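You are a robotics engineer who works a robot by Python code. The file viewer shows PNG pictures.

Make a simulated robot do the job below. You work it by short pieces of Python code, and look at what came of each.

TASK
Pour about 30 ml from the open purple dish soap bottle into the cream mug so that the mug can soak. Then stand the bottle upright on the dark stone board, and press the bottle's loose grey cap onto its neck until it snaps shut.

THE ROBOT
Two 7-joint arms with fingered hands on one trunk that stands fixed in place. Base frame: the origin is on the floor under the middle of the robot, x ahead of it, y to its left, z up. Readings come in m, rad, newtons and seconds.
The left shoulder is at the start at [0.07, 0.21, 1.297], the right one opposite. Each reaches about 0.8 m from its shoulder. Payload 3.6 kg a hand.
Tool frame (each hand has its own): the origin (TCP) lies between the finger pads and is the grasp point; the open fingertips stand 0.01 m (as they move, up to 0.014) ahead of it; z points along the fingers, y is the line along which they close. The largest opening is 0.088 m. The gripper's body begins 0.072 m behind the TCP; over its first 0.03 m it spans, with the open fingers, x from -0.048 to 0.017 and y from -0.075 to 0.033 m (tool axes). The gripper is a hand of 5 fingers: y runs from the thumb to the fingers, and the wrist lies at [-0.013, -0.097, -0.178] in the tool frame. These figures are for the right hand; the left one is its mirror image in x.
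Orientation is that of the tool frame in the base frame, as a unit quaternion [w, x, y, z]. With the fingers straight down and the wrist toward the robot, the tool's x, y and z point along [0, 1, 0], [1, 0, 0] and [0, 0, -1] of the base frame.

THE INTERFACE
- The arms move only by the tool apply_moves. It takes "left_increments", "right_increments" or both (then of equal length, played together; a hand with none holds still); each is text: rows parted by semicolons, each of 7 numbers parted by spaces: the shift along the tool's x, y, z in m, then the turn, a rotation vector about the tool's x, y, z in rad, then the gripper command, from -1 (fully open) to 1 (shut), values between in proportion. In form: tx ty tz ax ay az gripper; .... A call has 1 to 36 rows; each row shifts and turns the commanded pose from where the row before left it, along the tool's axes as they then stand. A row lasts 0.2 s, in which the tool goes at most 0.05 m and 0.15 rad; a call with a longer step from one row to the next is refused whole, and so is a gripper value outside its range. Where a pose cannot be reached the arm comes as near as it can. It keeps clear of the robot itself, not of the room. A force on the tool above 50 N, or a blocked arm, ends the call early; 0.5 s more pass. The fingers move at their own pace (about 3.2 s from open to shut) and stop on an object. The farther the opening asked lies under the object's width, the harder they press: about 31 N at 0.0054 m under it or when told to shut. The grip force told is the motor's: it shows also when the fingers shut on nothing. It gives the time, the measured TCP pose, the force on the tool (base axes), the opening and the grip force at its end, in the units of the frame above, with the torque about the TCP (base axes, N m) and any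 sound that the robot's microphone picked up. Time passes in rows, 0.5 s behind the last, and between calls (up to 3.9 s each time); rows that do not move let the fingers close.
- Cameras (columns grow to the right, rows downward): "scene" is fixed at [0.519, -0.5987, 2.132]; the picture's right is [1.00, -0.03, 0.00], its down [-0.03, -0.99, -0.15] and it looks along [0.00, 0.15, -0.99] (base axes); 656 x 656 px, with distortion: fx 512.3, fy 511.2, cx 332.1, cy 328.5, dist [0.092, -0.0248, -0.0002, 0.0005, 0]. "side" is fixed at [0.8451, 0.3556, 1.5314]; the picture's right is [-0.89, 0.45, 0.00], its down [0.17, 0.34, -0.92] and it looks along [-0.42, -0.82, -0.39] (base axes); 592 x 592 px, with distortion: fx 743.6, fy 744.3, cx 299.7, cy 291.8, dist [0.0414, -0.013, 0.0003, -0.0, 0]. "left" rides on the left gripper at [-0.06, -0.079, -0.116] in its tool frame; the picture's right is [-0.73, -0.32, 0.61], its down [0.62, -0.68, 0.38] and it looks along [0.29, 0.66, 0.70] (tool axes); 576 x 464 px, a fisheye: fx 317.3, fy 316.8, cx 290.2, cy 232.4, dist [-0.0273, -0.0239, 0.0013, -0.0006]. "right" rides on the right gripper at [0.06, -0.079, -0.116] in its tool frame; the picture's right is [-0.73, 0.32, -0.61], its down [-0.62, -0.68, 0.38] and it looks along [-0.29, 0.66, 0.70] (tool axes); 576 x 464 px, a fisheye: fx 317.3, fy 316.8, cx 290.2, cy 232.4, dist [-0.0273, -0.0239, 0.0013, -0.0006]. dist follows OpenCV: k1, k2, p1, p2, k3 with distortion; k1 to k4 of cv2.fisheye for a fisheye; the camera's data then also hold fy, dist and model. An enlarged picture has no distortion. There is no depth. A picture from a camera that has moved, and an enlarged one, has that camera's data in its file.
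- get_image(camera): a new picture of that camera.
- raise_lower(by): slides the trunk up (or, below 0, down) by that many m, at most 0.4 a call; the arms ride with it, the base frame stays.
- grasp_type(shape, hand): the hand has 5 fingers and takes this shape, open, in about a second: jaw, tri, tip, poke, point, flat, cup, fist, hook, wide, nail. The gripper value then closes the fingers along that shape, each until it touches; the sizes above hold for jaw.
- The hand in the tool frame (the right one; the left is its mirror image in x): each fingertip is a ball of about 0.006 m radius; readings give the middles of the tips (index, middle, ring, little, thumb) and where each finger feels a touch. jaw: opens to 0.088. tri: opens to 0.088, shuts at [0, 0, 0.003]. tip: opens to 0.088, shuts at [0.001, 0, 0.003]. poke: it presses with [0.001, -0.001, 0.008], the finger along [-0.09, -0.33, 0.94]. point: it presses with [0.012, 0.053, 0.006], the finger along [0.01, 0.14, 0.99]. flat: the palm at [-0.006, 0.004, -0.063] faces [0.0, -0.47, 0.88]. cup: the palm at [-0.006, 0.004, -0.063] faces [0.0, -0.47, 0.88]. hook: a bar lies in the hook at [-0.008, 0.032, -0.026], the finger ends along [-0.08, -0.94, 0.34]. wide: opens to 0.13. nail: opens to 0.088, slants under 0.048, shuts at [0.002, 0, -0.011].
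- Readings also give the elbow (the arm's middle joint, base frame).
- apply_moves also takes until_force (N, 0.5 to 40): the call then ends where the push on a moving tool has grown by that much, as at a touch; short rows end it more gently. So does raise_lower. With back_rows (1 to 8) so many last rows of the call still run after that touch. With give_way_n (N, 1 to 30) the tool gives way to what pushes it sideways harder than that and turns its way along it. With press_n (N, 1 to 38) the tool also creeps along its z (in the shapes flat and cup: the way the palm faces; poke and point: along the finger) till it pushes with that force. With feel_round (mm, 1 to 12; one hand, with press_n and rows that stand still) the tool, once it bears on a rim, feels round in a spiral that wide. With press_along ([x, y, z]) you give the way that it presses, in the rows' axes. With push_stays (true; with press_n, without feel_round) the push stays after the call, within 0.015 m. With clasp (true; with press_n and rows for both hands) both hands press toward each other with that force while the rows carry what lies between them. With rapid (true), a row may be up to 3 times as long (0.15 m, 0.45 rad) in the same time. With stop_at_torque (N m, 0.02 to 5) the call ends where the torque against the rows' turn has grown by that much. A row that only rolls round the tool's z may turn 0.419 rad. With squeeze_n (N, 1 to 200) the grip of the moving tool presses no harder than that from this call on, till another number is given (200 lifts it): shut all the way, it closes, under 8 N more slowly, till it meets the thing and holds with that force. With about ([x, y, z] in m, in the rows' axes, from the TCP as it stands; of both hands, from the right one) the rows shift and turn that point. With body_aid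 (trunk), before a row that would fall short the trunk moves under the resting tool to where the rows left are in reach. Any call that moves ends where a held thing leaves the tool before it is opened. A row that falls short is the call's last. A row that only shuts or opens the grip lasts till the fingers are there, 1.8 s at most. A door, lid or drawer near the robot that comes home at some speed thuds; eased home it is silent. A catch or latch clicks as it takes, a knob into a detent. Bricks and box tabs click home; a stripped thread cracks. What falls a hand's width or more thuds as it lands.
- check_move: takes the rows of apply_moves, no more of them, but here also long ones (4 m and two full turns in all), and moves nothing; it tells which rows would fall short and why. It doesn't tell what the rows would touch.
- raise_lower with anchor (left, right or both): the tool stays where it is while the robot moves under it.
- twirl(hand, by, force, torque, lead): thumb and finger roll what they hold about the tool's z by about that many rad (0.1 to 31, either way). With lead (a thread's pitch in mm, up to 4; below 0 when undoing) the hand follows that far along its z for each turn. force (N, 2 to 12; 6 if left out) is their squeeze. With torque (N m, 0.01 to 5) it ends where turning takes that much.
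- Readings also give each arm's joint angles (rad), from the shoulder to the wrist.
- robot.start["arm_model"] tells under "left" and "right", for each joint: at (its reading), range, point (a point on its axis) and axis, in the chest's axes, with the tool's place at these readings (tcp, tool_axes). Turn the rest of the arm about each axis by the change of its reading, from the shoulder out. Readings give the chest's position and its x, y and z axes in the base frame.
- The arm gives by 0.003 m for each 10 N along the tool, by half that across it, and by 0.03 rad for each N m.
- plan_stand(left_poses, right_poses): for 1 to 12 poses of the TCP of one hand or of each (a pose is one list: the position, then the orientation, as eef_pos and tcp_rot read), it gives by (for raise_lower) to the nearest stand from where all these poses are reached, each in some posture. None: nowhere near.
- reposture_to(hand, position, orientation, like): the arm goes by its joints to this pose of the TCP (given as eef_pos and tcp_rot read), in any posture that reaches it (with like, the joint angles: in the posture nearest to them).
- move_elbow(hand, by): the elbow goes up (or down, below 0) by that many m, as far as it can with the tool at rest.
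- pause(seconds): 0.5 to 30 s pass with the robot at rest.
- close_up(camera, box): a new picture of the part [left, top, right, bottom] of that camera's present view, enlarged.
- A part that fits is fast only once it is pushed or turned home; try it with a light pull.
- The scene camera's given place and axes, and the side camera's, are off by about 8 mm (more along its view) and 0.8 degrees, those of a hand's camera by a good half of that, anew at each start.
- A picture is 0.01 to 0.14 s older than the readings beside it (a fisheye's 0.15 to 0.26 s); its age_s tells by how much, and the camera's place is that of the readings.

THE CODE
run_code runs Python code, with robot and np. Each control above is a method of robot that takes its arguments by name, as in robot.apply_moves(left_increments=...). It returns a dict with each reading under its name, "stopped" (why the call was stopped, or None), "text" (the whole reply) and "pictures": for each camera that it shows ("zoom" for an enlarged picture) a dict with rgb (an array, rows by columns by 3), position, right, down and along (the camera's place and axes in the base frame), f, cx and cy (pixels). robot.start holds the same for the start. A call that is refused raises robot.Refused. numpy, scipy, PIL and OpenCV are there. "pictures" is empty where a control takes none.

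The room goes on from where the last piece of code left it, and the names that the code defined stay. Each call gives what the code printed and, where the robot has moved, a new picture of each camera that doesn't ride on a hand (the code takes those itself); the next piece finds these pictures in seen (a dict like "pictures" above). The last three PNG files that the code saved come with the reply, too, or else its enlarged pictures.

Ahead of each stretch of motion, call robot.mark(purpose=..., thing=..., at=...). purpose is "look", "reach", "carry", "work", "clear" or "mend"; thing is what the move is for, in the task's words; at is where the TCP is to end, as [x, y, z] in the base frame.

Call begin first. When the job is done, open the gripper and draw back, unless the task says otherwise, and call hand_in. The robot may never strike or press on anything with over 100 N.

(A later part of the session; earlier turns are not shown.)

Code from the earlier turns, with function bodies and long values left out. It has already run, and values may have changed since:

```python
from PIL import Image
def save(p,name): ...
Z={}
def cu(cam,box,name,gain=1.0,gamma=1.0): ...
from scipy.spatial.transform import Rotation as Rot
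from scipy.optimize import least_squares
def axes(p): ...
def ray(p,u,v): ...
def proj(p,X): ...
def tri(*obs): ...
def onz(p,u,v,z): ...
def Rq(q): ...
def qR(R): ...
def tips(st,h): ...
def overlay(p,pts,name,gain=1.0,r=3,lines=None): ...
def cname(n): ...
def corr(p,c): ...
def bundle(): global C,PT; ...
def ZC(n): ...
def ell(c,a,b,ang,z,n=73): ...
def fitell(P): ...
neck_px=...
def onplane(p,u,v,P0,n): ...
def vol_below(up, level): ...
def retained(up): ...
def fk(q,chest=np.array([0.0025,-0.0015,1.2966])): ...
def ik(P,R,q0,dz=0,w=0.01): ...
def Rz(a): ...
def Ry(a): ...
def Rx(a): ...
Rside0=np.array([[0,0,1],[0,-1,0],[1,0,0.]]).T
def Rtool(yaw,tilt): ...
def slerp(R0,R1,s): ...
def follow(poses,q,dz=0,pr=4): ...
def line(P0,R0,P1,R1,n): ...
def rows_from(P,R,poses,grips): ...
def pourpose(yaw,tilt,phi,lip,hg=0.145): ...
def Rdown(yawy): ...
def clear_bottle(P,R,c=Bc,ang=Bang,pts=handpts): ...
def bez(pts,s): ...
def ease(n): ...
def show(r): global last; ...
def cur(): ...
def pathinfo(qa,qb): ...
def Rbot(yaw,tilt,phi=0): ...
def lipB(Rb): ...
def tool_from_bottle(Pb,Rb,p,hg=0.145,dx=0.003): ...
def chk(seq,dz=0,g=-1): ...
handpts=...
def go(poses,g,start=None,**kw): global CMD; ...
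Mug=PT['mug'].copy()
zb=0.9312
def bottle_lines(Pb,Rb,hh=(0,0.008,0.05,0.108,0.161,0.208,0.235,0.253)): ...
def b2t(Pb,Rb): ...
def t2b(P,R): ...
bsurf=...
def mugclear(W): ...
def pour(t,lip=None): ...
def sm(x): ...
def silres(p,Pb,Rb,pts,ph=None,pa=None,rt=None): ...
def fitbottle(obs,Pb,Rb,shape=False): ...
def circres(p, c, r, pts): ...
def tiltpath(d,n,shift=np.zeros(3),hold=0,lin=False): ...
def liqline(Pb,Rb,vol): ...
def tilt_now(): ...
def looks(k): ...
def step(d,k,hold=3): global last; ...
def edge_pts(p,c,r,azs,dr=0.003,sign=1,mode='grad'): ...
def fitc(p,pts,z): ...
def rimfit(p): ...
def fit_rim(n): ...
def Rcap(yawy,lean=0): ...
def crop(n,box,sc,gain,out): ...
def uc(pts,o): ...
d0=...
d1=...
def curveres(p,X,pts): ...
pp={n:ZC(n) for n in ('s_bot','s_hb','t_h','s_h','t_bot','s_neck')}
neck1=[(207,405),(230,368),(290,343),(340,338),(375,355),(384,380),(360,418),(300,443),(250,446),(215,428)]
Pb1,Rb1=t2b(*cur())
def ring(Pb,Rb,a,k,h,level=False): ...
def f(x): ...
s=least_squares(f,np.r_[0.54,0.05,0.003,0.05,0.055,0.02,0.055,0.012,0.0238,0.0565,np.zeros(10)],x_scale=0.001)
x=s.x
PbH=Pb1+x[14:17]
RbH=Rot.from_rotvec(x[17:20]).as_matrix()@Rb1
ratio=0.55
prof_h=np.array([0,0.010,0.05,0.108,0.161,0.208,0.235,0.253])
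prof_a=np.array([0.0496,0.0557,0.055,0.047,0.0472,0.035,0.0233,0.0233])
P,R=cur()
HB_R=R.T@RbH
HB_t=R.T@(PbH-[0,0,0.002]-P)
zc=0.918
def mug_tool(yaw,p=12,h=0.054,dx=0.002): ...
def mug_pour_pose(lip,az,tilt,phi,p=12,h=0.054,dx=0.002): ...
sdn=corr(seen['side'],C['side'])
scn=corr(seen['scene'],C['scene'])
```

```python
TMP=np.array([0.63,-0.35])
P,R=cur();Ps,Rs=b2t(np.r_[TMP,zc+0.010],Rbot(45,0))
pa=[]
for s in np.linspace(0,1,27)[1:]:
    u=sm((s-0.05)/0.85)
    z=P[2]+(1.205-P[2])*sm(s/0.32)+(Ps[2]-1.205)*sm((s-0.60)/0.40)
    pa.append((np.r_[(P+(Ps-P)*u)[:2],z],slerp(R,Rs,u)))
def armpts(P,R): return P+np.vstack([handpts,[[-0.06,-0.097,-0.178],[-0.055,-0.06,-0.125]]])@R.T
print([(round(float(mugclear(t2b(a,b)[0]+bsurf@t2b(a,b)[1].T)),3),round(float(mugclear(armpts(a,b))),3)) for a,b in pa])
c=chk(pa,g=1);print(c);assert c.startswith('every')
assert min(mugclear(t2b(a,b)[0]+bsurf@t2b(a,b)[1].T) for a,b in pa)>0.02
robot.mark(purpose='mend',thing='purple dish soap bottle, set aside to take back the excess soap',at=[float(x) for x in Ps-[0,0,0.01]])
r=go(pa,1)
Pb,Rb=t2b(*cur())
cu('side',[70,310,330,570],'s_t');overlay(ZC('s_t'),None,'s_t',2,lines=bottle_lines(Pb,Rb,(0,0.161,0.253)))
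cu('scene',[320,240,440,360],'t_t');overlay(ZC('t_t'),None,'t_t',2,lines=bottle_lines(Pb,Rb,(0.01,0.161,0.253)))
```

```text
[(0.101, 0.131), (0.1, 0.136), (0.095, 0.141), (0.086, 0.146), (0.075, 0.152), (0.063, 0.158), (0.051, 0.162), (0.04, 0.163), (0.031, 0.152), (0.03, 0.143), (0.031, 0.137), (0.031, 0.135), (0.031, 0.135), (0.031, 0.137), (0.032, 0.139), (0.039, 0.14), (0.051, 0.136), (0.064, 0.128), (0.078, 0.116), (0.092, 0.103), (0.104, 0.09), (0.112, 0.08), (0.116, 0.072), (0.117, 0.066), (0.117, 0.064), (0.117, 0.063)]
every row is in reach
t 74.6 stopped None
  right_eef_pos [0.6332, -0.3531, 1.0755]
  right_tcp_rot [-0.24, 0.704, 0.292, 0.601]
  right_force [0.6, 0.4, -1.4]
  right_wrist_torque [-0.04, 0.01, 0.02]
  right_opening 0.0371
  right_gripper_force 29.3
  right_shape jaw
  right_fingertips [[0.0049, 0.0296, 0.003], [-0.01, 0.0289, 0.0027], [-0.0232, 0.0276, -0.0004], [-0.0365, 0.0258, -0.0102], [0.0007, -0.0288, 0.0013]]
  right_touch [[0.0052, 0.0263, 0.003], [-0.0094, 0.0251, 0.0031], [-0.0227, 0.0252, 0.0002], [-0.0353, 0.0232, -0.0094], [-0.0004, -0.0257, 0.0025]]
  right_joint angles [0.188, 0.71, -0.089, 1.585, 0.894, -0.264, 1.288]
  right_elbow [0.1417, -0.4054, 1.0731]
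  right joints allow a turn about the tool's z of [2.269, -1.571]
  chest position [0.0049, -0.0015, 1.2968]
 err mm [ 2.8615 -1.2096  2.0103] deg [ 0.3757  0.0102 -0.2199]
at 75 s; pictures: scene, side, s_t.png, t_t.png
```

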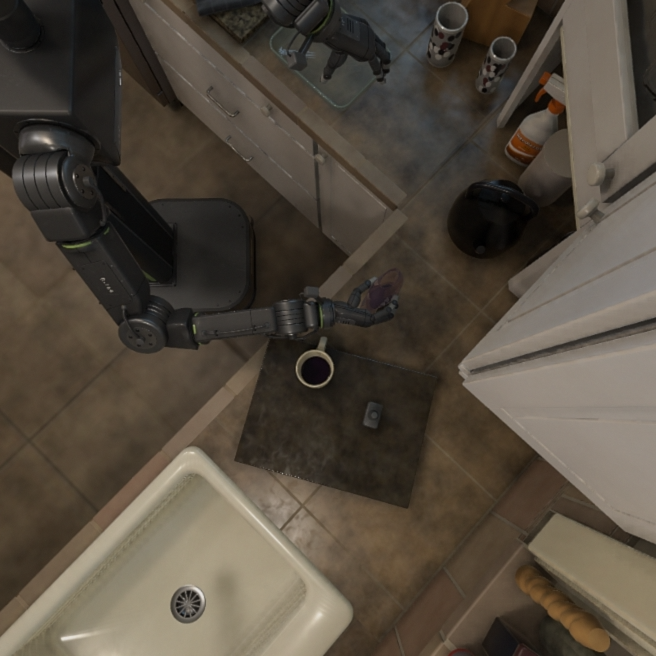

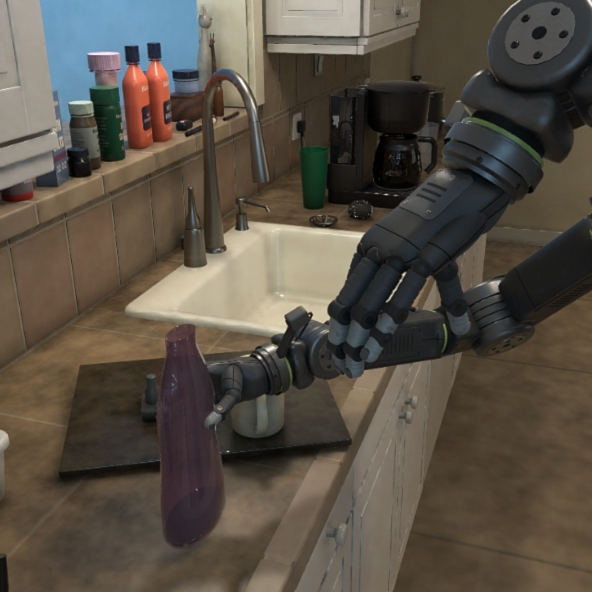

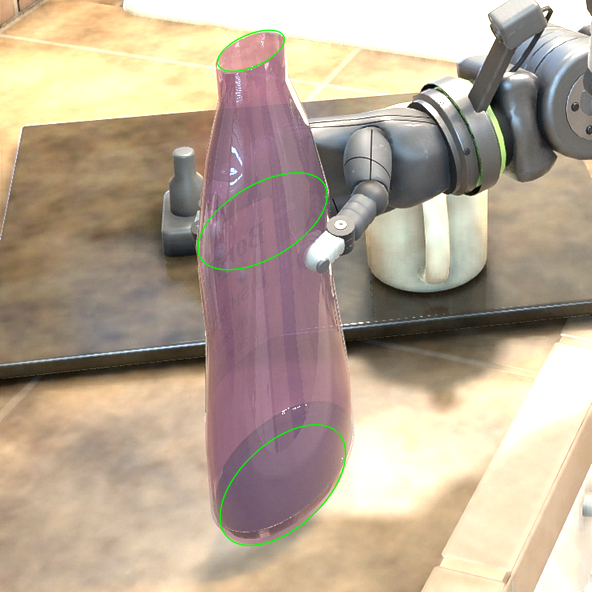

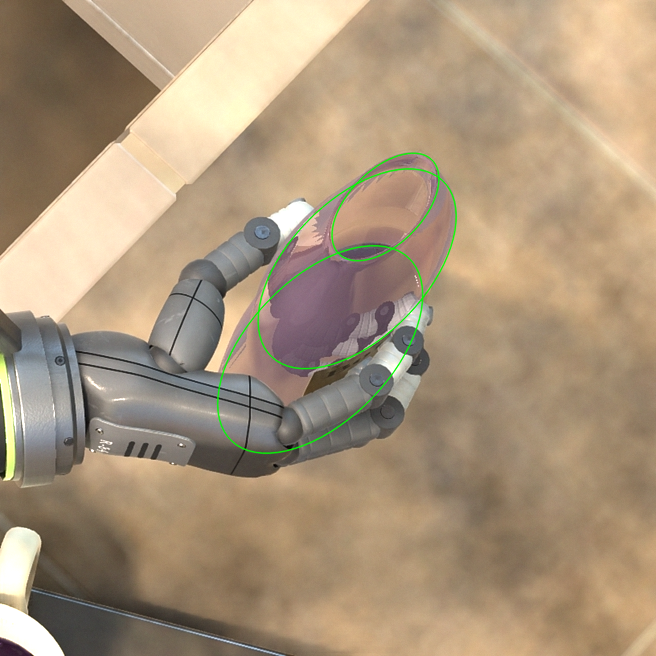

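```python
P,R=cur()
r=go([(P-[0,0,0.002*i],Rs) for i in range(1,13)],1,until_force=3)
print(r['text']);print(t2b(*cur()))
```

```text
t 77.1 stopped stopped in row 10 (right hand): the force on the tool changed by as much as was asked; the commanded pose now lies on the row's line, as far along as the tool got
  right_eef_pos [0.6314, -0.352, 1.0605]
  right_tcp_rot [-0.236, 0.705, 0.294, 0.6]
  right_force [0.4, 0.8, 1.0]
  right_wrist_torque [-0.02, 0.0, 0.01]
  right_opening 0.0371
  right_gripper_force 29.2
  right_shape jaw
  right_fingertips [[0.0049, 0.0296, 0.003], [-0.0085, 0.0273, 0.0029], [-0.0232, 0.0276, -0.0004], [-0.0365, 0.0258, -0.0102], [0.0007, -0.0288, 0.0013]]
  right_touch [[0.0053, 0.0261, 0.003], [-0.0085, 0.0256, 0.0031], [-0.0229, 0.0245, 0.0013], [-0.0371, 0.0226, -0.009], [-0.0001, -0.026, 0.0025]]
  right_joint angles [0.187, 0.719, -0.124, 1.552, 0.916, -0.215, 1.265]
  right_elbow [0.1444, -0.4105, 1.0752]
  right joints allow a turn about the tool's z of [2.269, -1.396]
  chest position [0.0049, -0.0015, 1.2967]
 err mm [-1.8  1.1  9. ] deg [-0.1459 -0.0306 -0.34  ]
t: 77.1
left_eef_pos: [0.5687, -0.0319, 1.3]
left_tcp_rot: [-0.002, 0.707, 0.707, 0.0]
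left_force: [-0.9, -0.5, 0.7]
left_wrist_torque: [-0.02, -0.01, -0.01]
left_opening: 0.0877
left_gripper_force: 0.1
left_shape: jaw
left_fingertips: [[-0.0051, 0.0488, 0.0021], [0.009, 0.0501, 0.0033], [0.0232, 0.0506, -0.0001], [0.0356, 0.0483, -0.0164], [0.0005, -0.05, 0.0013]]
left_joint angles: [2.149, 0.188, -1.778, 1.405, -1.602, 1.342, -1.913]
left_elbow: [0.3329, 0.2383, 1.4566]
right_eef_pos: [0.6314, -0.352, 1.0605]
right_tcp_rot: [-0.236, 0.705, 0.294, 0.6]
right_force: [0.4, 0.8, 1.0]
right_wrist_torque: [-0.02, 0.0, 0.01]
right_opening: 0.0371
right_gripper_force: 29.2
right_shape: jaw
right_fingertips: [[0.0049, 0.0296, 0.003], [-0.0085, 0.0273, 0.0029], [-0.0232, 0.0276, -0.0004], [-0.0365, 0.0258, -0.0102], [0.0007, -0.0288, 0.0013]]
right_touch: [[0.0053, 0.0261, 0.003], [-0.0085, 0.0256, 0.0031], [-0.0229, 0.0245, 0.0013], [-0.0371, 0.0226, -0.009], [-0.0001, -0.026, 0.0025]]
right_joint angles: [0.187, 0.719, -0.124, 1.552, 0.916, -0.215, 1.265]
right_elbow: [0.1444, -0.4105, 1.0752]
right joints allow a turn about the tool's z of: [2.269, -1.396]
trunk travel left (down, up): [-0.833, 0.107]
chest position: [0.0049, -0.0015, 1.2967]
chest axes: [[1.0, 0.0, -0.0029], [0.0, 1.0, 0.0014], [0.0029, -0.0014, 1.0]]
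stopped in row 10 (right hand): the force on the tool changed by as much as was asked; the commanded pose now lies on the row's line, as far along as the tool got
(array([ 0.6311, -0.3505,  0.915 ]), array([[ 0.7113, -0.7029, -0.0005],
       [ 0.7029,  0.7113,  0.0025],
       [-0.0014, -0.0022,  1.    ]]))
at 77 s; pictures: scene, side
```

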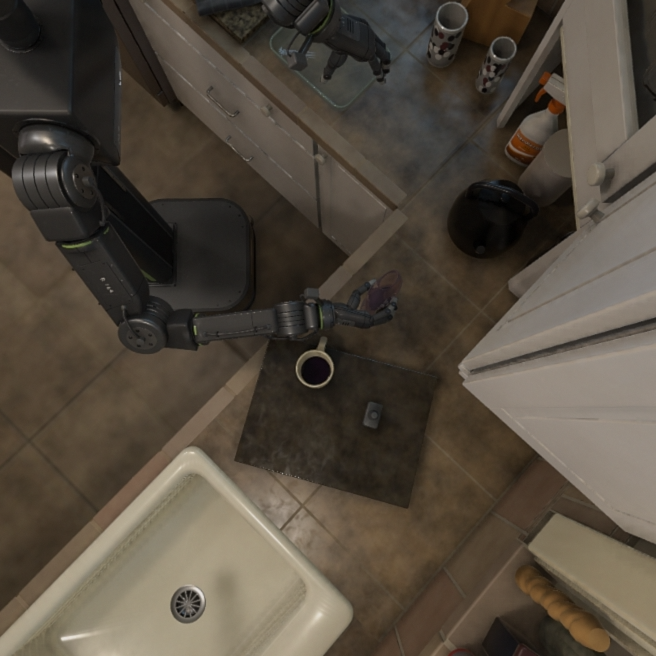

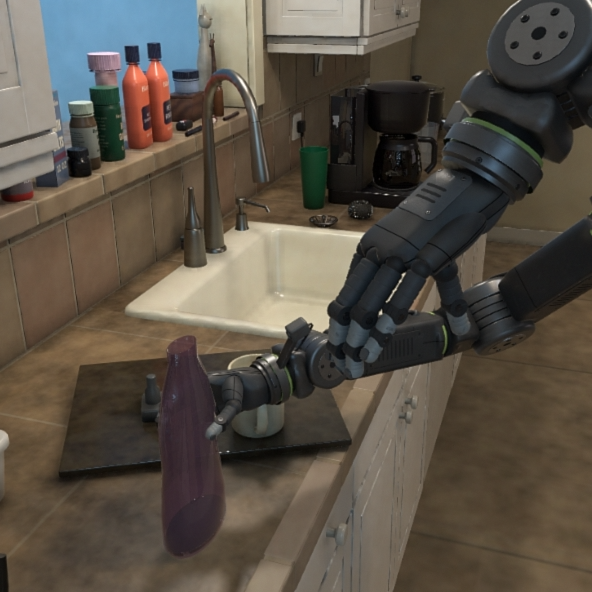

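```python
zc=0.915;Mug=np.array([0.4830,-0.5055,1.0283])
P,R=cur();P_rel,R_rel=P,R
Pgm,Rgm=mug_tool(27)
Pab=Pgm-0.02*Rz(27)[:,0]+[0,0,0.115]
pa=[(P,R),(P,R)]+[(bez([P,P-0.06*R[:,2]+[0,0,0.03],Pab+0.08*Rz(45)[:,0]+[0,0,0.02],Pab],s),slerp(R,Rgm,sm((s-0.3)/0.7))) for s in ease(14)]
print([(round(float(clear_bottle(a,b,c=np.array([0.631,-0.3505]),ang=np.radians(45),pts=handpts)),3),round(float(mugclear(armpts(a,b))),3)) for a,b in pa])
c=chk(pa);print(c);assert c.startswith('every')
assert min(mugclear(armpts(a,b)) for a,b in pa)>0.02
robot.mark(purpose='mend',thing='cream mug, to pour the excess back',at=[float(x) for x in Pgm])
r=go(pa,-1)
r=robot.grasp_type(shape='wide',hand='right');show(r)
cu('side',[150,470,250,570],'s_lev0',3)
cu('side',[135,300,235,400],'s_neck2',2)
cu('scene',[335,250,425,340],'t_neck2',2)
```

```text
[(0.013, 0.063), (0.013, 0.063), (0.017, 0.058), (0.018, 0.052), (0.02, 0.042), (0.024, 0.034), (0.034, 0.033), (0.048, 0.037), (0.065, 0.038), (0.082, 0.039), (0.1, 0.037), (0.117, 0.032), (0.133, 0.03), (0.148, 0.028), (0.159, 0.025), (0.167, 0.024)]
every row is in reach
t 82.0 stopped None
  right_eef_pos [0.4701, -0.5138, 1.1016]
  right_tcp_rot [-0.151, 0.754, 0.185, 0.612]
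  right_force [-0.8, 0.4, 0.4]
  right_wrist_torque [0.0, 0.03, 0.0]
  right_opening 0.0867
  right_gripper_force 0.0
  right_shape jaw
  right_fingertips [[0.0052, 0.0473, 0.0029], [-0.0104, 0.0499, 0.0037], [-0.0237, 0.0499, 0.0006], [-0.0359, 0.0482, -0.0154], [0.0008, -0.0507, 0.001]]
  right_joint angles [-0.508, 0.737, 0.627, 1.904, 0.942, -0.33, 1.382]
  right_elbow [-0.0124, -0.4304, 1.0969]
  right joints allow a turn about the tool's z of [2.443, -1.92]
  chest position [0.0016, -0.0024, 1.2969]
 err mm [ 3.1381 -0.1282  1.4   ] deg [ 0.1326 -0.0985  0.6302]
t 82.9 stopped None
  right_eef_pos [0.4703, -0.5138, 1.1016]
  right_tcp_rot [-0.151, 0.754, 0.185, 0.612]
  right_force [0.2, 0.1, 0.2]
  right_wrist_torque [0.02, -0.02, -0.01]
  right_opening 0.1278
  right_gripper_force 0.0
  right_shape wide
  right_fingertips [[0.0047, 0.0696, -0.0105], [-0.0084, 0.0695, -0.0101], [-0.0231, 0.0701, -0.013], [-0.0369, 0.0626, -0.0275], [-0.0005, -0.069, -0.0122]]
  right_joint angles [-0.508, 0.737, 0.627, 1.904, 0.942, -0.33, 1.382]
  right_elbow [-0.0124, -0.4304, 1.0969]
  chest position [0.0018, -0.0023, 1.2969]
at 83 s; pictures: scene, side, s_lev0.png, s_neck2.png, t_neck2.png
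```

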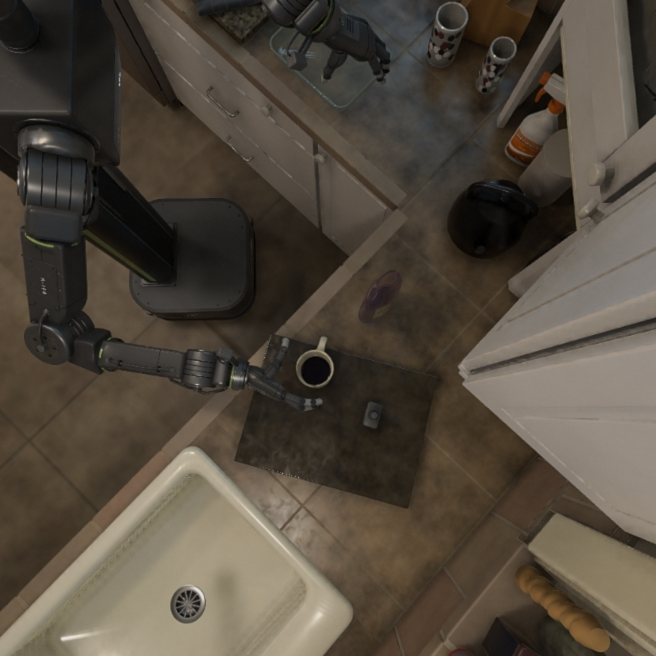

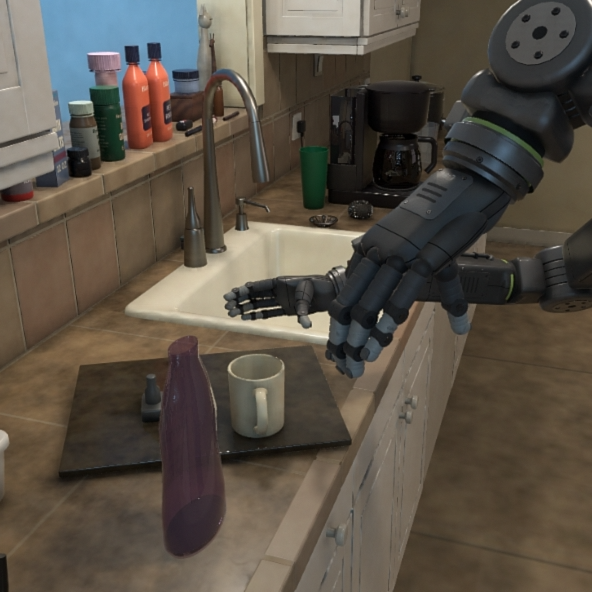

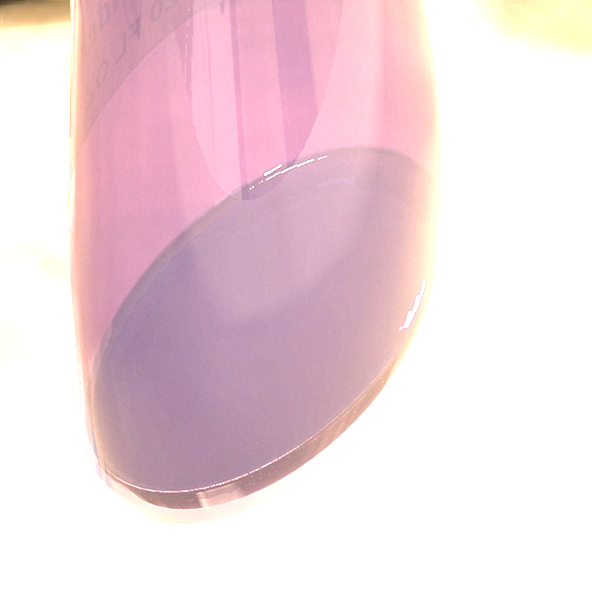

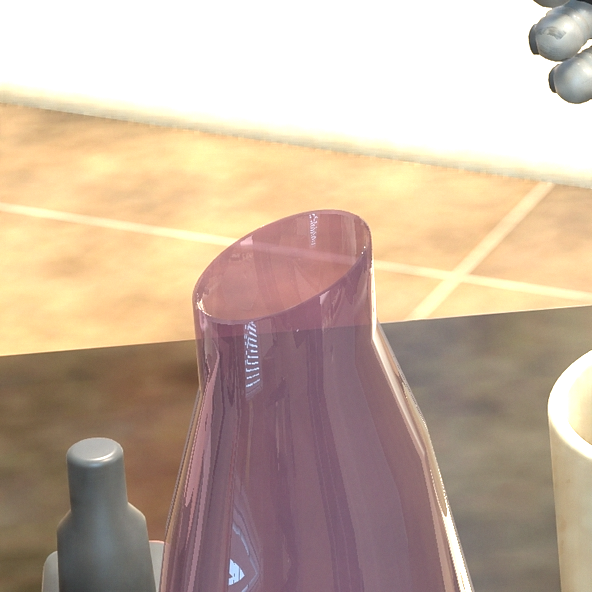

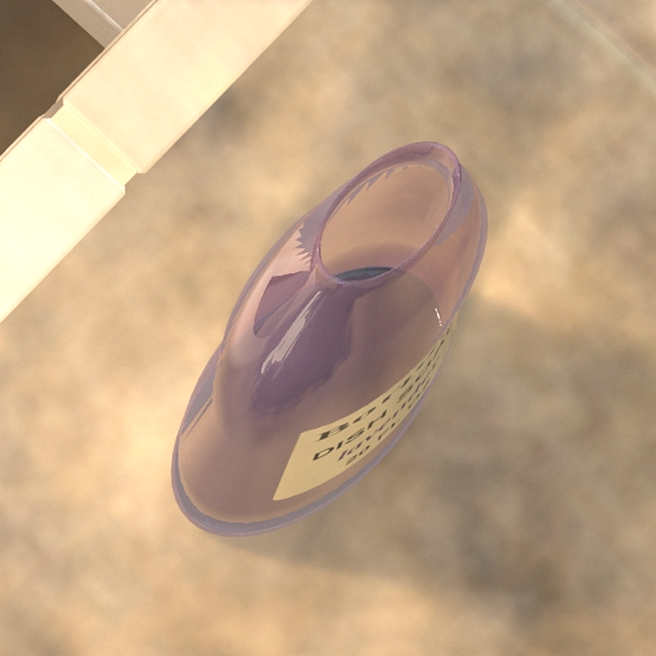

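```python
NK,e=tri((ZC('t_neck2'),389,214),(ZC('s_neck2'),282,267));print(NK,e)
cu('right',[100,250,314,464],'r_mugpre',1.2)
P,R=cur()
pa=[(bez([P,Pgm-0.018*Rz(27)[:,0]+[0,0,0.02],Pgm],s),slerp(R,Rgm,s)) for s in ease(10)]
c=chk(pa);print(c);assert c.startswith('every')
r=go(pa,-1)
cu('scene',[250,315,360,425],'t_mg',1.5)
cu('side',[205,330,345,470],'s_mg',1.5)
```

```text
[ 0.6315 -0.3508  1.1667] [0.0005, 0.0005]
every row is in reach
t 85.5 stopped None
  right_eef_pos [0.481, -0.5056, 0.984]
  right_tcp_rot [-0.143, 0.757, 0.18, 0.612]
  right_force [0.2, -0.6, 0.3]
  right_wrist_torque [0.01, 0.03, 0.01]
  right_opening 0.129
  right_gripper_force 0.1
  right_shape wide
  right_fingertips [[0.0046, 0.0694, -0.012], [-0.0087, 0.0703, -0.0103], [-0.0228, 0.0704, -0.0138], [-0.037, 0.0649, -0.0313], [-0.0001, -0.0716, -0.0128]]
  right_joint angles [-0.424, 0.74, 0.295, 1.616, 0.977, 0.023, 1.265]
  right_elbow [0.0069, -0.4243, 1.086]
  right joints allow a turn about the tool's z of [2.443, -1.396]
  chest position [0.0019, -0.0021, 1.2969]
 err mm [-3.782 -1.008 -1.2  ] deg [-0.26    0.0297 -0.426 ]
at 86 s; pictures: scene, side, r_mugpre.png, t_mg.png, s_mg.png
```

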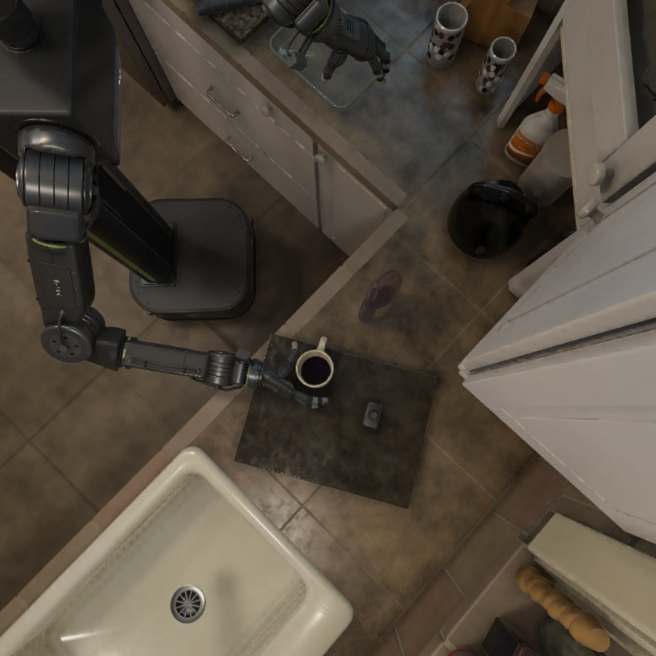

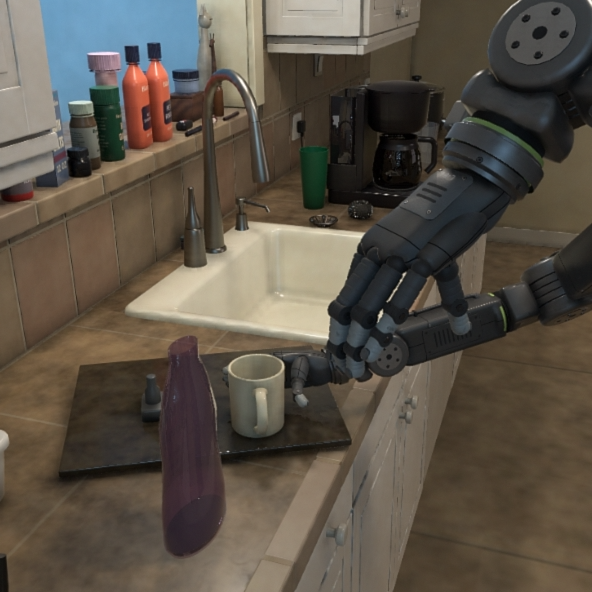

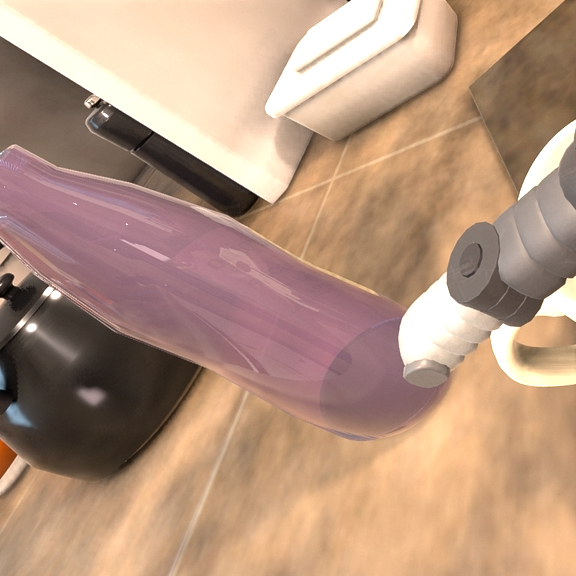

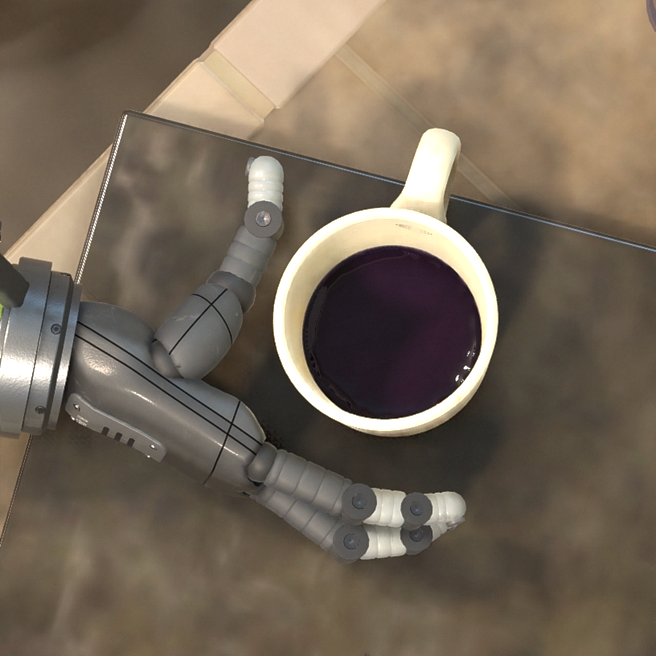

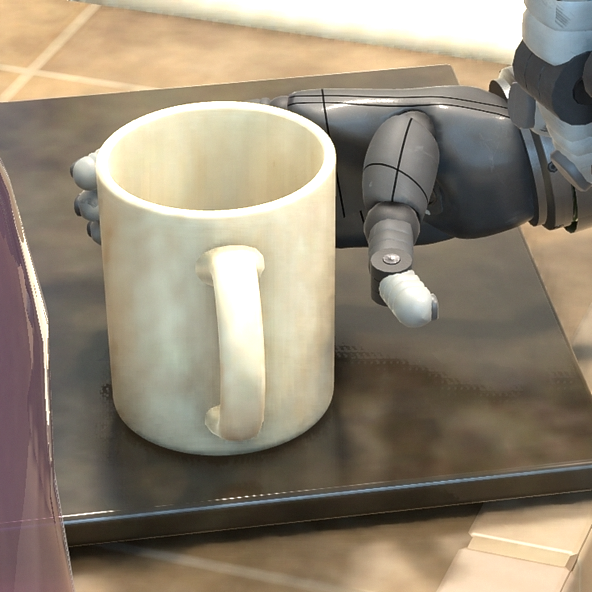

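```python
P,R=cur();Pg=P+0.0015*Rz(27)[:,0]+[0,0,0.001]
r=go([(Pg,R)]*3,[-0.7,1,1],squeeze_n=29)
cu('scene',[250,315,360,425],'t_mg2',1.5)
cu('side',[205,330,345,470],'s_mg2',1.5)
Z['r_mg2']=robot.get_image(camera='right')['pictures']['right'];save(Z['r_mg2'],'r.png');st_mg=last
```

```text
t 88.7 stopped None
  left_mean force [-0.02, 0.06, 0.12]
  right_eef_pos [0.4829, -0.5049, 0.9851]
  right_tcp_rot [-0.142, 0.756, 0.18, 0.613]
  right_force [-0.1, -1.5, 1.1]
  right_mean force [-0.95, -0.35, 0.0]
  right_wrist_torque [-0.03, -0.1, -0.04]
  right_opening 0.0751
  right_gripper_force 29.2
  right_shape wide
  right_fingertips [[0.0051, 0.0451, 0.0037], [-0.0091, 0.0398, 0.0036], [-0.0229, 0.0391, 0.0003], [-0.0362, 0.0398, -0.0124], [-0.0003, -0.0458, 0.0022]]
  right_touch [[0.0062, 0.0351, -0.0133], [-0.0087, 0.036, 0.0037], [-0.0231, 0.0344, 0.002], None, [0.0007, -0.041, -0.0041]]
  right_joint angles [-0.417, 0.733, 0.297, 1.616, 0.974, 0.017, 1.26]
  right_elbow [0.0052, -0.4228, 1.0828]
  right joints allow a turn about the tool's z of [2.443, -1.396]
  chest position [0.0017, -0.0027, 1.2969]
 err mm [0.5635 0.019  0.1   ] deg [-0.0497 -0.1775 -0.0659]
at 89 s; pictures: scene, side, t_mg2.png, s_mg2.png, r.png
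```

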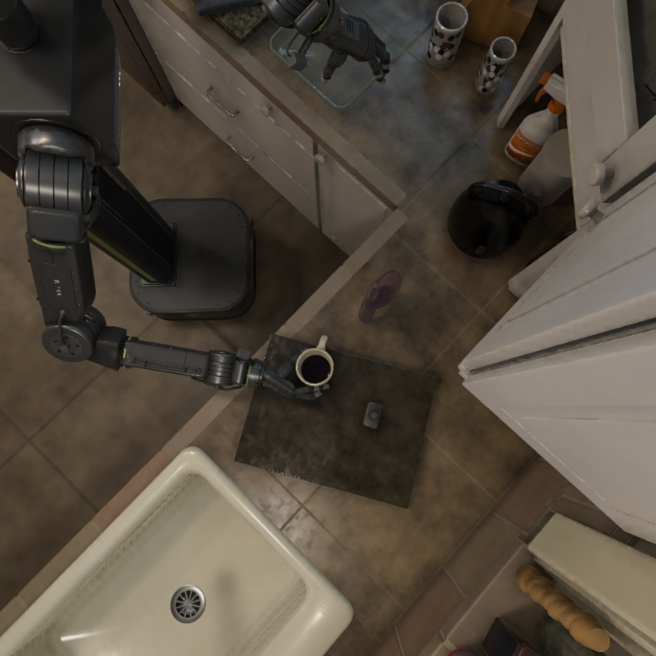

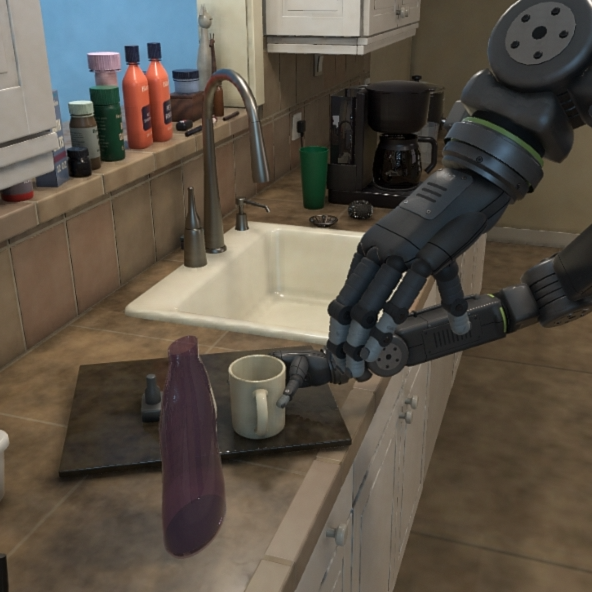

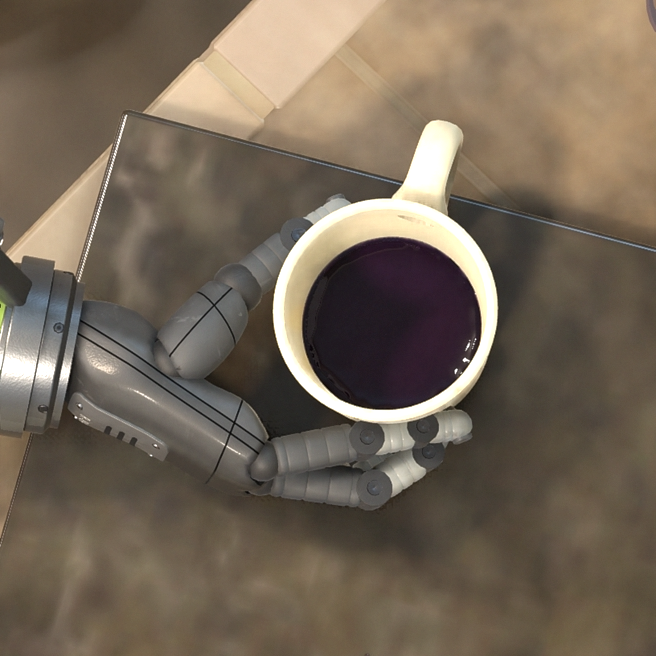

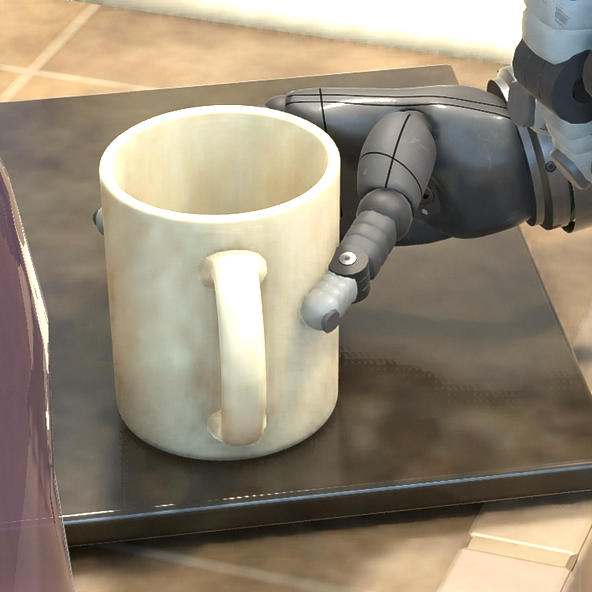

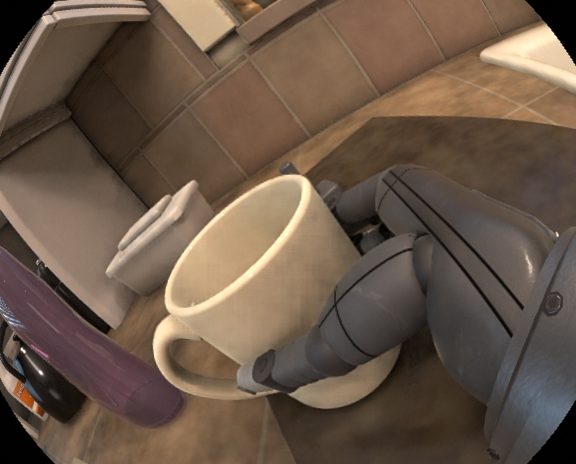

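```python
P,R=cur();P_mg,R_mg=P,R
Pm0=np.array([0.4829,-0.5018,zb]);Rm0=Rz(27);HM_R=R.T@Rm0;HM_t=R.T@(Pm0-P)
def m2t(Pm_,Rm_): R=Rm_@HM_R.T;return Pm_-R@HM_t,R
def t2m(P,R): return P+R@HM_t,R@HM_R
HMUG=0.0971
mh=np.arange(0.0077,HMUG,0.0005)+0.00025;mr=np.interp(mh,[0.0077,HMUG],[0.0341,0.036])
def mugvol(t,head=0):
    t=np.radians(t);lev=(HMUG-0.001)*np.cos(t)-0.036*np.sin(t)+head;x=np.clip((lev-mh*np.cos(t))/(mr*np.sin(t)),-1,1)
    return np.sum(mr**2*(np.pi-np.arccos(x)+x*np.sqrt(1-x*x)))*0.0005*1e6
for hd in (0,0.002,0.004,0.007): print(hd,[(t,round(mugvol(t,hd))) for t in range(60,88,2)])
tt=np.linspace(0,2*np.pi,72,endpoint=False)
msurf=np.vstack([np.c_[0.0402*np.cos(tt),0.0402*np.sin(tt),np.full(72,h)] for h in np.linspace(0,HMUG,20)])
hnd=np.array([Rz(48)@[0.04+0.034*np.sin(a)**0.6,w,0.05+0.038*np.cos(a)] for a in np.linspace(0.01,np.pi-0.01,20) for w in (-0.008,0.008)])
thumb=np.array([[x,y,z] for x in (-0.008,0,0.008) for y,z in ((-0.052,0.008),(-0.054,0),(-0.053,-0.02),(-0.048,-0.04),(-0.04,-0.06))]+[[0.06+a,-0.079+b,-0.116] for a in(-.02,.02) for b in (-.02,.02)])
fine=np.vstack([ell(NK,a,a*ratio,np.radians(45),NK[2]-0.253+h,49) for h,a in zip(np.linspace(0.1,0.253,52),np.interp(np.linspace(0.1,0.253,52),prof_h,prof_a))])
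from scipy.spatial import cKDTree
kd=cKDTree(fine)
def mclear(P,R):
    Pm_,Rm_=t2m(P,R);return [round(float(kd.query(W)[0].min()),4) for W in (Pm_+msurf@Rm_.T,Pm_+hnd@Rm_.T,P+np.vstack([thumb,handpts])@R.T)]
AZ=48;MPHI=90;dm=Rz(AZ)[:,0]
def mpour(t,up,back):
    Rm_=Rz(AZ)@Ry(t)@Rz(-MPHI);l=Rz(MPHI)@[0.038,0,HMUG]
    return m2t(NK+[0,0,up]-back*dm-Rm_@l,Rm_)
for t,up,bk in ((60,0.028,0.007),(65,0.02,0.005),(70,0.016,0.004),(75,0.014,0.004),(82,0.014,0.004)): print(t,mclear(*mpour(t,up,bk)))
Pq,Rq_=mpour(60,0.028,0.007)
pa=[]
for s in np.linspace(0,1,33)[1:]:
    u=sm((s-0.12)/0.88)
    pa.append((np.r_[(P+(Pq-P)*u)[:2],P[2]+(Pq[2]-P[2])*sm(s/0.8)],slerp(R,Rq_,sm((s-0.15)/0.85))))
print([(mclear(*p),round(float(np.degrees(np.arccos(min(1,t2m(*p)[1][2,2])))))) for p in pa[15::2]])
print(chk(pa+[mpour(75,0.014,0.004),mpour(90,0.014,0.004)],g=1),Pq)
```

```text
0 [(60, 112), (62, 100), (64, 89), (66, 78), (68, 68), (70, 59), (72, 50), (74, 41), (76, 33), (78, 26), (80, 19), (82, 13), (84, 8), (86, 3)]
0.002 [(60, 124), (62, 112), (64, 101), (66, 90), (68, 79), (70, 69), (72, 59), (74, 50), (76, 42), (78, 34), (80, 27), (82, 20), (84, 14), (86, 8)]
0.004 [(60, 137), (62, 124), (64, 113), (66, 101), (68, 90), (70, 80), (72, 70), (74, 60), (76, 51), (78, 43), (80, 35), (82, 28), (84, 21), (86, 15)]
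0.007 [(60, 156), (62, 143), (64, 131), (66, 120), (68, 108), (70, 97), (72, 87), (74, 77), (76, 67), (78, 58), (80, 49), (82, 41), (84, 34), (86, 27)]
60 [0.0142, 0.0251, 0.0082]
65 [0.0083, 0.0203, 0.0087]
70 [0.0066, 0.0182, 0.0099]
75 [0.0066, 0.0173, 0.0119]
82 [0.009, 0.0182, 0.0144]
[([0.0743, 0.0431, 0.0817], 23), ([0.0585, 0.0348, 0.068], 30), ([0.0467, 0.0283, 0.0571], 37), ([0.0395, 0.0194, 0.0444], 43), ([0.0333, 0.0194, 0.032], 49), ([0.0256, 0.0214, 0.0221], 53), ([0.0191, 0.0233, 0.0141], 57), ([0.0153, 0.0246, 0.0096], 59), ([0.0142, 0.0251, 0.0082], 60)]
every row is in reach [ 0.5871 -0.398   1.2084]
at 89 s; pictures: scene, side
```

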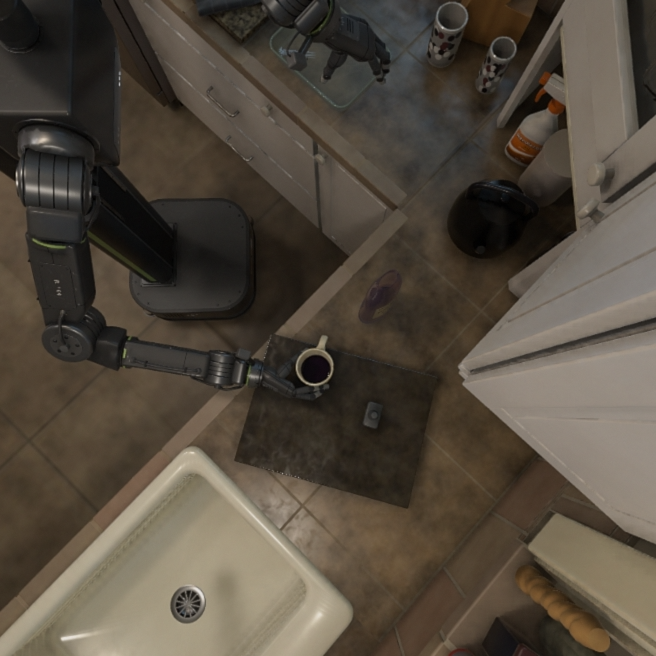

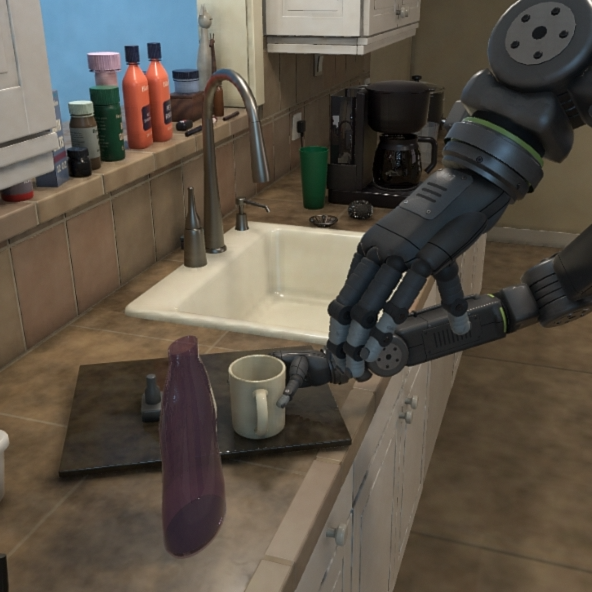

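```python
Pq,Rq_=mpour(58,0.04,0.013)
P,R=cur();pa=[]
for s in np.linspace(0,1,31)[1:]:
    u=sm((s-0.12)/0.88)
    pa.append((np.r_[(P+(Pq-P)*u)[:2],P[2]+(Pq[2]-P[2])*sm(s/0.8)],slerp(R,Rq_,sm((s-0.15)/0.85))))
c=chk(pa,g=1);assert c.startswith('every')
mugpath=pa
robot.mark(purpose='mend',thing='cream mug, to pour the excess back into the bottle',at=[float(x) for x in Pq])
r=go(pa,1)
def mug_lines(Pm_,Rm_): return [Pm_+ell([0,0],r_,r_,0,h)@Rm_.T for r_,h in ((0.0402,HMUG-0.002),(0.0402,0.006))]+[ell(NK,0.0233,0.0128,np.radians(45),NK[2])]
Pm_,Rm_=t2m(*cur())
cu('side',[110,205,280,375],'s_q0');overlay(ZC('s_q0'),None,'s_q0',1.3,lines=mug_lines(Pm_,Rm_))
cu('scene',[325,235,435,345],'t_q0');overlay(ZC('t_q0'),None,'t_q0',1.3,lines=mug_lines(Pm_,Rm_))
cu('right',[50,150,360,460],'r_q0');overlay(ZC('r_q0'),None,'r_q0',1.1,lines=mug_lines(Pm_,Rm_))
```

```text
t 95.3 stopped None
  right_eef_pos [0.5843, -0.4013, 1.2163]
  right_tcp_rot [0.551, 0.742, 0.045, 0.379]
  right_force [0.4, 0.0, -3.0]
  right_wrist_torque [0.04, 0.02, 0.02]
  right_opening 0.0751
  right_gripper_force 29.1
  right_shape wide
  right_fingertips [[0.0043, 0.0445, 0.0039], [-0.011, 0.0389, 0.003], [-0.0238, 0.0381, 0.0008], [-0.0362, 0.0398, -0.0124], [-0.0003, -0.0458, 0.0022]]
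  right_touch [[0.0065, 0.0347, -0.0133], [-0.0091, 0.0368, 0.0038], [-0.0242, 0.0353, 0.0006], None, [0.001, -0.0413, -0.0035]]
  right_joint angles [0.452, 0.183, -0.122, 1.635, -1.66, -1.234, 1.784]
  right_elbow [0.2293, -0.2647, 1.0378]
  right joints allow a turn about the tool's z of [1.222, -2.967]
  chest position [0.0052, -0.0013, 1.2969]
 err mm [ 1.52    1.4709 -2.0825] deg [0.0784 0.2099 0.5191]
at 95 s; pictures: scene, side, s_q0.png, t_q0.png, r_q0.png
```

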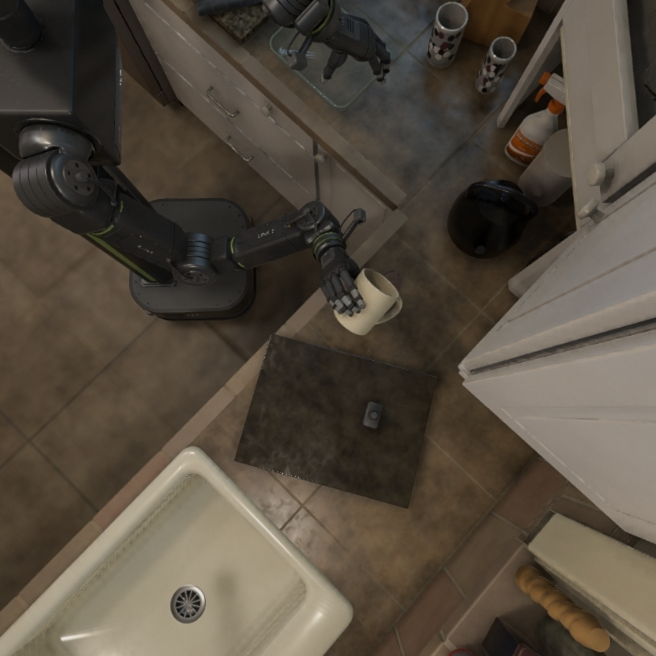

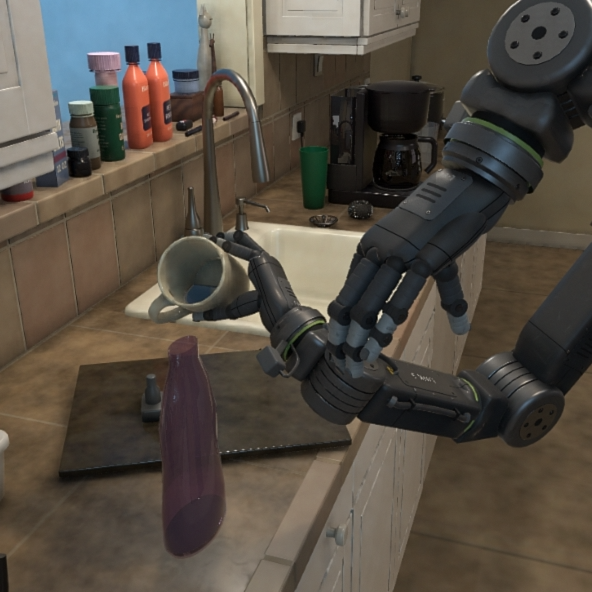

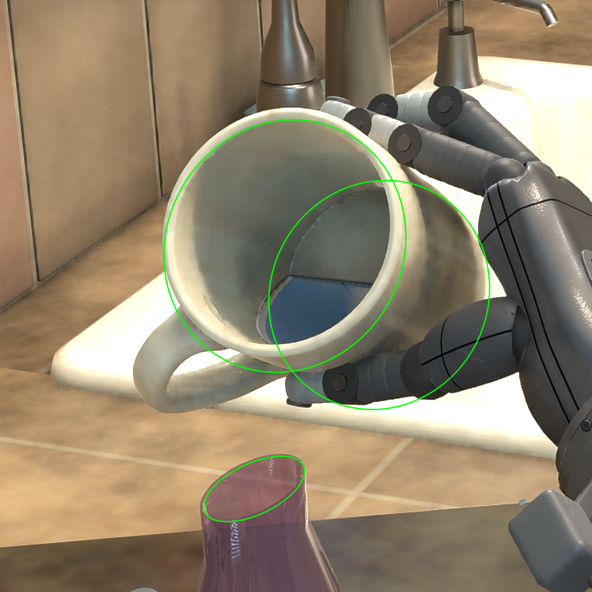

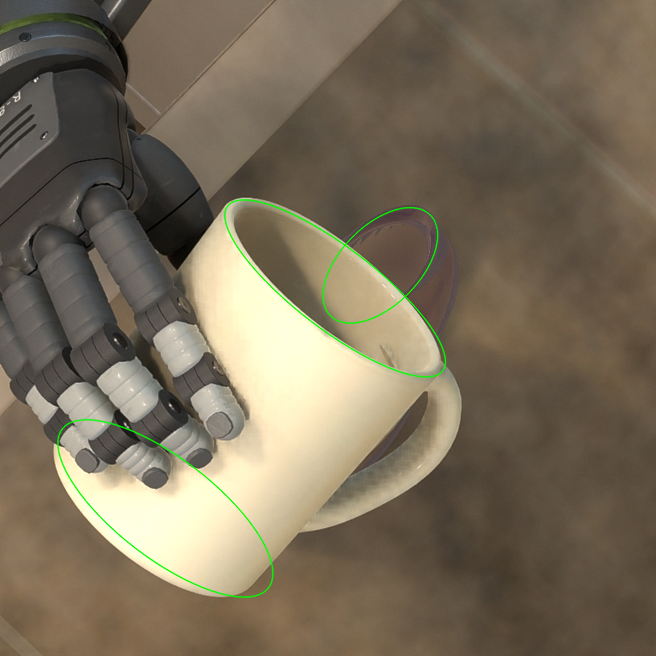

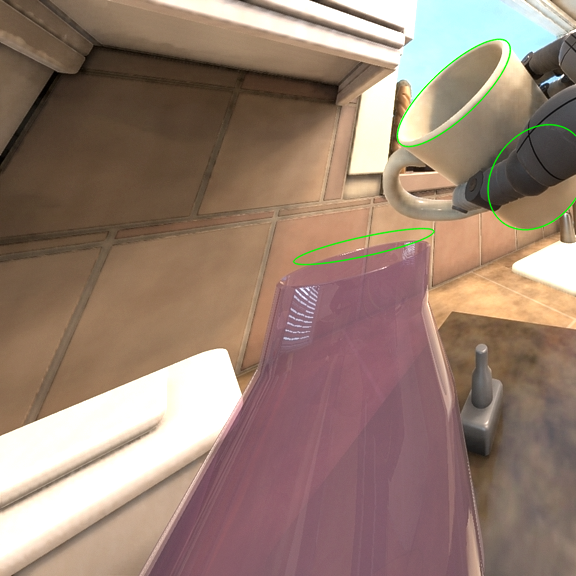

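```python
mph=np.array([0,0.003,0.009,0.0953,0.0971]);mpr=np.array([0.034,0.0375,0.0392,0.0402,0.039])
def fitmug(obs,Pm_,Rm_):
    ps={n:ZC(n) for n in obs};c=Pm_+Rm_[:,2]*0.09
    def un(x): R=Rot.from_rotvec(x[3:6]).as_matrix()@Rm_;return c+x[:3]-R[:,2]*0.09,R
    def f(x):
        P,R=un(x);return np.concatenate([silres(ps[n],P,R,obs[n],mph,mpr,1.0)/0.4 for n in obs]+[x[:3]/0.005,x[3:]/0.03])
    s=least_squares(f,np.zeros(6),x_scale=[.001]*3+[.01]*3,loss='soft_l1')
    print('shift mm',s.x[:3]*1000,'rot',np.degrees(s.x[3:6]),'res',np.round(s.fun[:-6]*0.4,1));return un(s.x)
def lipM(Pm_,Rm_):
    d=Rm_.T@[0,0,-1.];d[2]=0;d/=np.linalg.norm(d);return Pm_+Rm_@(0.038*d+[0,0,HMUG])
def lipinfo(Pm_,Rm_):
    L=Rz(45).T@(lipM(Pm_,Rm_)-NK);print('lip along/lat/up mm',L*1000,'tilt',np.degrees(np.arccos(Rm_[2,2])),'az',np.degrees(np.arctan2(Rm_[1,2],Rm_[0,2])))
Pf,Rf=fitmug({'s_q0':[(164,250),(180,180),(230,122),(290,107),(340,119),(270,364),(310,367),(370,351),(420,335),(465,230),(440,193),(480,280)],
't_q0':[(222,210),(245,197),(300,213),(350,244),(400,289),(435,335),(445,365),(180,268),(400,420),(330,498),(270,563),(225,597),(150,570),(85,512),(55,455)]},*t2m(*cur()))
lipinfo(*t2m(*cur()));lipinfo(Pf,Rf)
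HM0=(HM_R.copy(),HM_t.copy())
P,R=cur();HM_R=R.T@Rf;HM_t=R.T@(Pf-P)
print(chk([mpour(70,0.016,0.004),mpour(78,0.014,0.004),mpour(86,0.014,0.004)],g=1))
follow([mpour(70,0.016,0.004),mpour(78,0.014,0.004),mpour(86,0.014,0.004)],np.array(last['right_joint angles']),pr=1)
```

```text
shift mm [-0.0117  0.3426  4.1222] rot [-4.5774  1.8345 -0.1858] res [-0.3 -1.   0.1 -0.1 -0.   0.5 -0.4 -7.5 -7.6 -4.4 -5.4 -0.7 -0.2 -0.8  0.8  1.2  0.2 -1.2  0.2 -0.2  0.  -1.6 -3.3 -0.4  0.6  0.   0.4]
lip along/lat/up mm [-10.894   -0.3088  37.8296] tilt 58.0814955073614 az 48.38891453124083
lip along/lat/up mm [-13.0735   0.1077  39.9275] tilt 62.7333438139128 az 49.133823472502705
every row is in reach
0 [ 0.5912 -0.393   1.1994] [ 0.44  0.2  -0.16  1.57 -1.7  -1.22  1.75] 0.0 elb [ 0.22 -0.27  1.04] wr [ 0.5  -0.23  1.13]
1 [ 0.5931 -0.3909  1.2048] [ 0.42  0.23 -0.17  1.59 -1.71 -1.17  1.66] 0.0 elb [ 0.22 -0.28  1.04] wr [ 0.5  -0.23  1.12]
2 [ 0.5957 -0.3881  1.2118] [ 0.41  0.27 -0.19  1.61 -1.71 -1.1   1.56] 0.0 elb [ 0.22 -0.29  1.04] wr [ 0.49 -0.24  1.12]
at 95 s; pictures: scene, side
```

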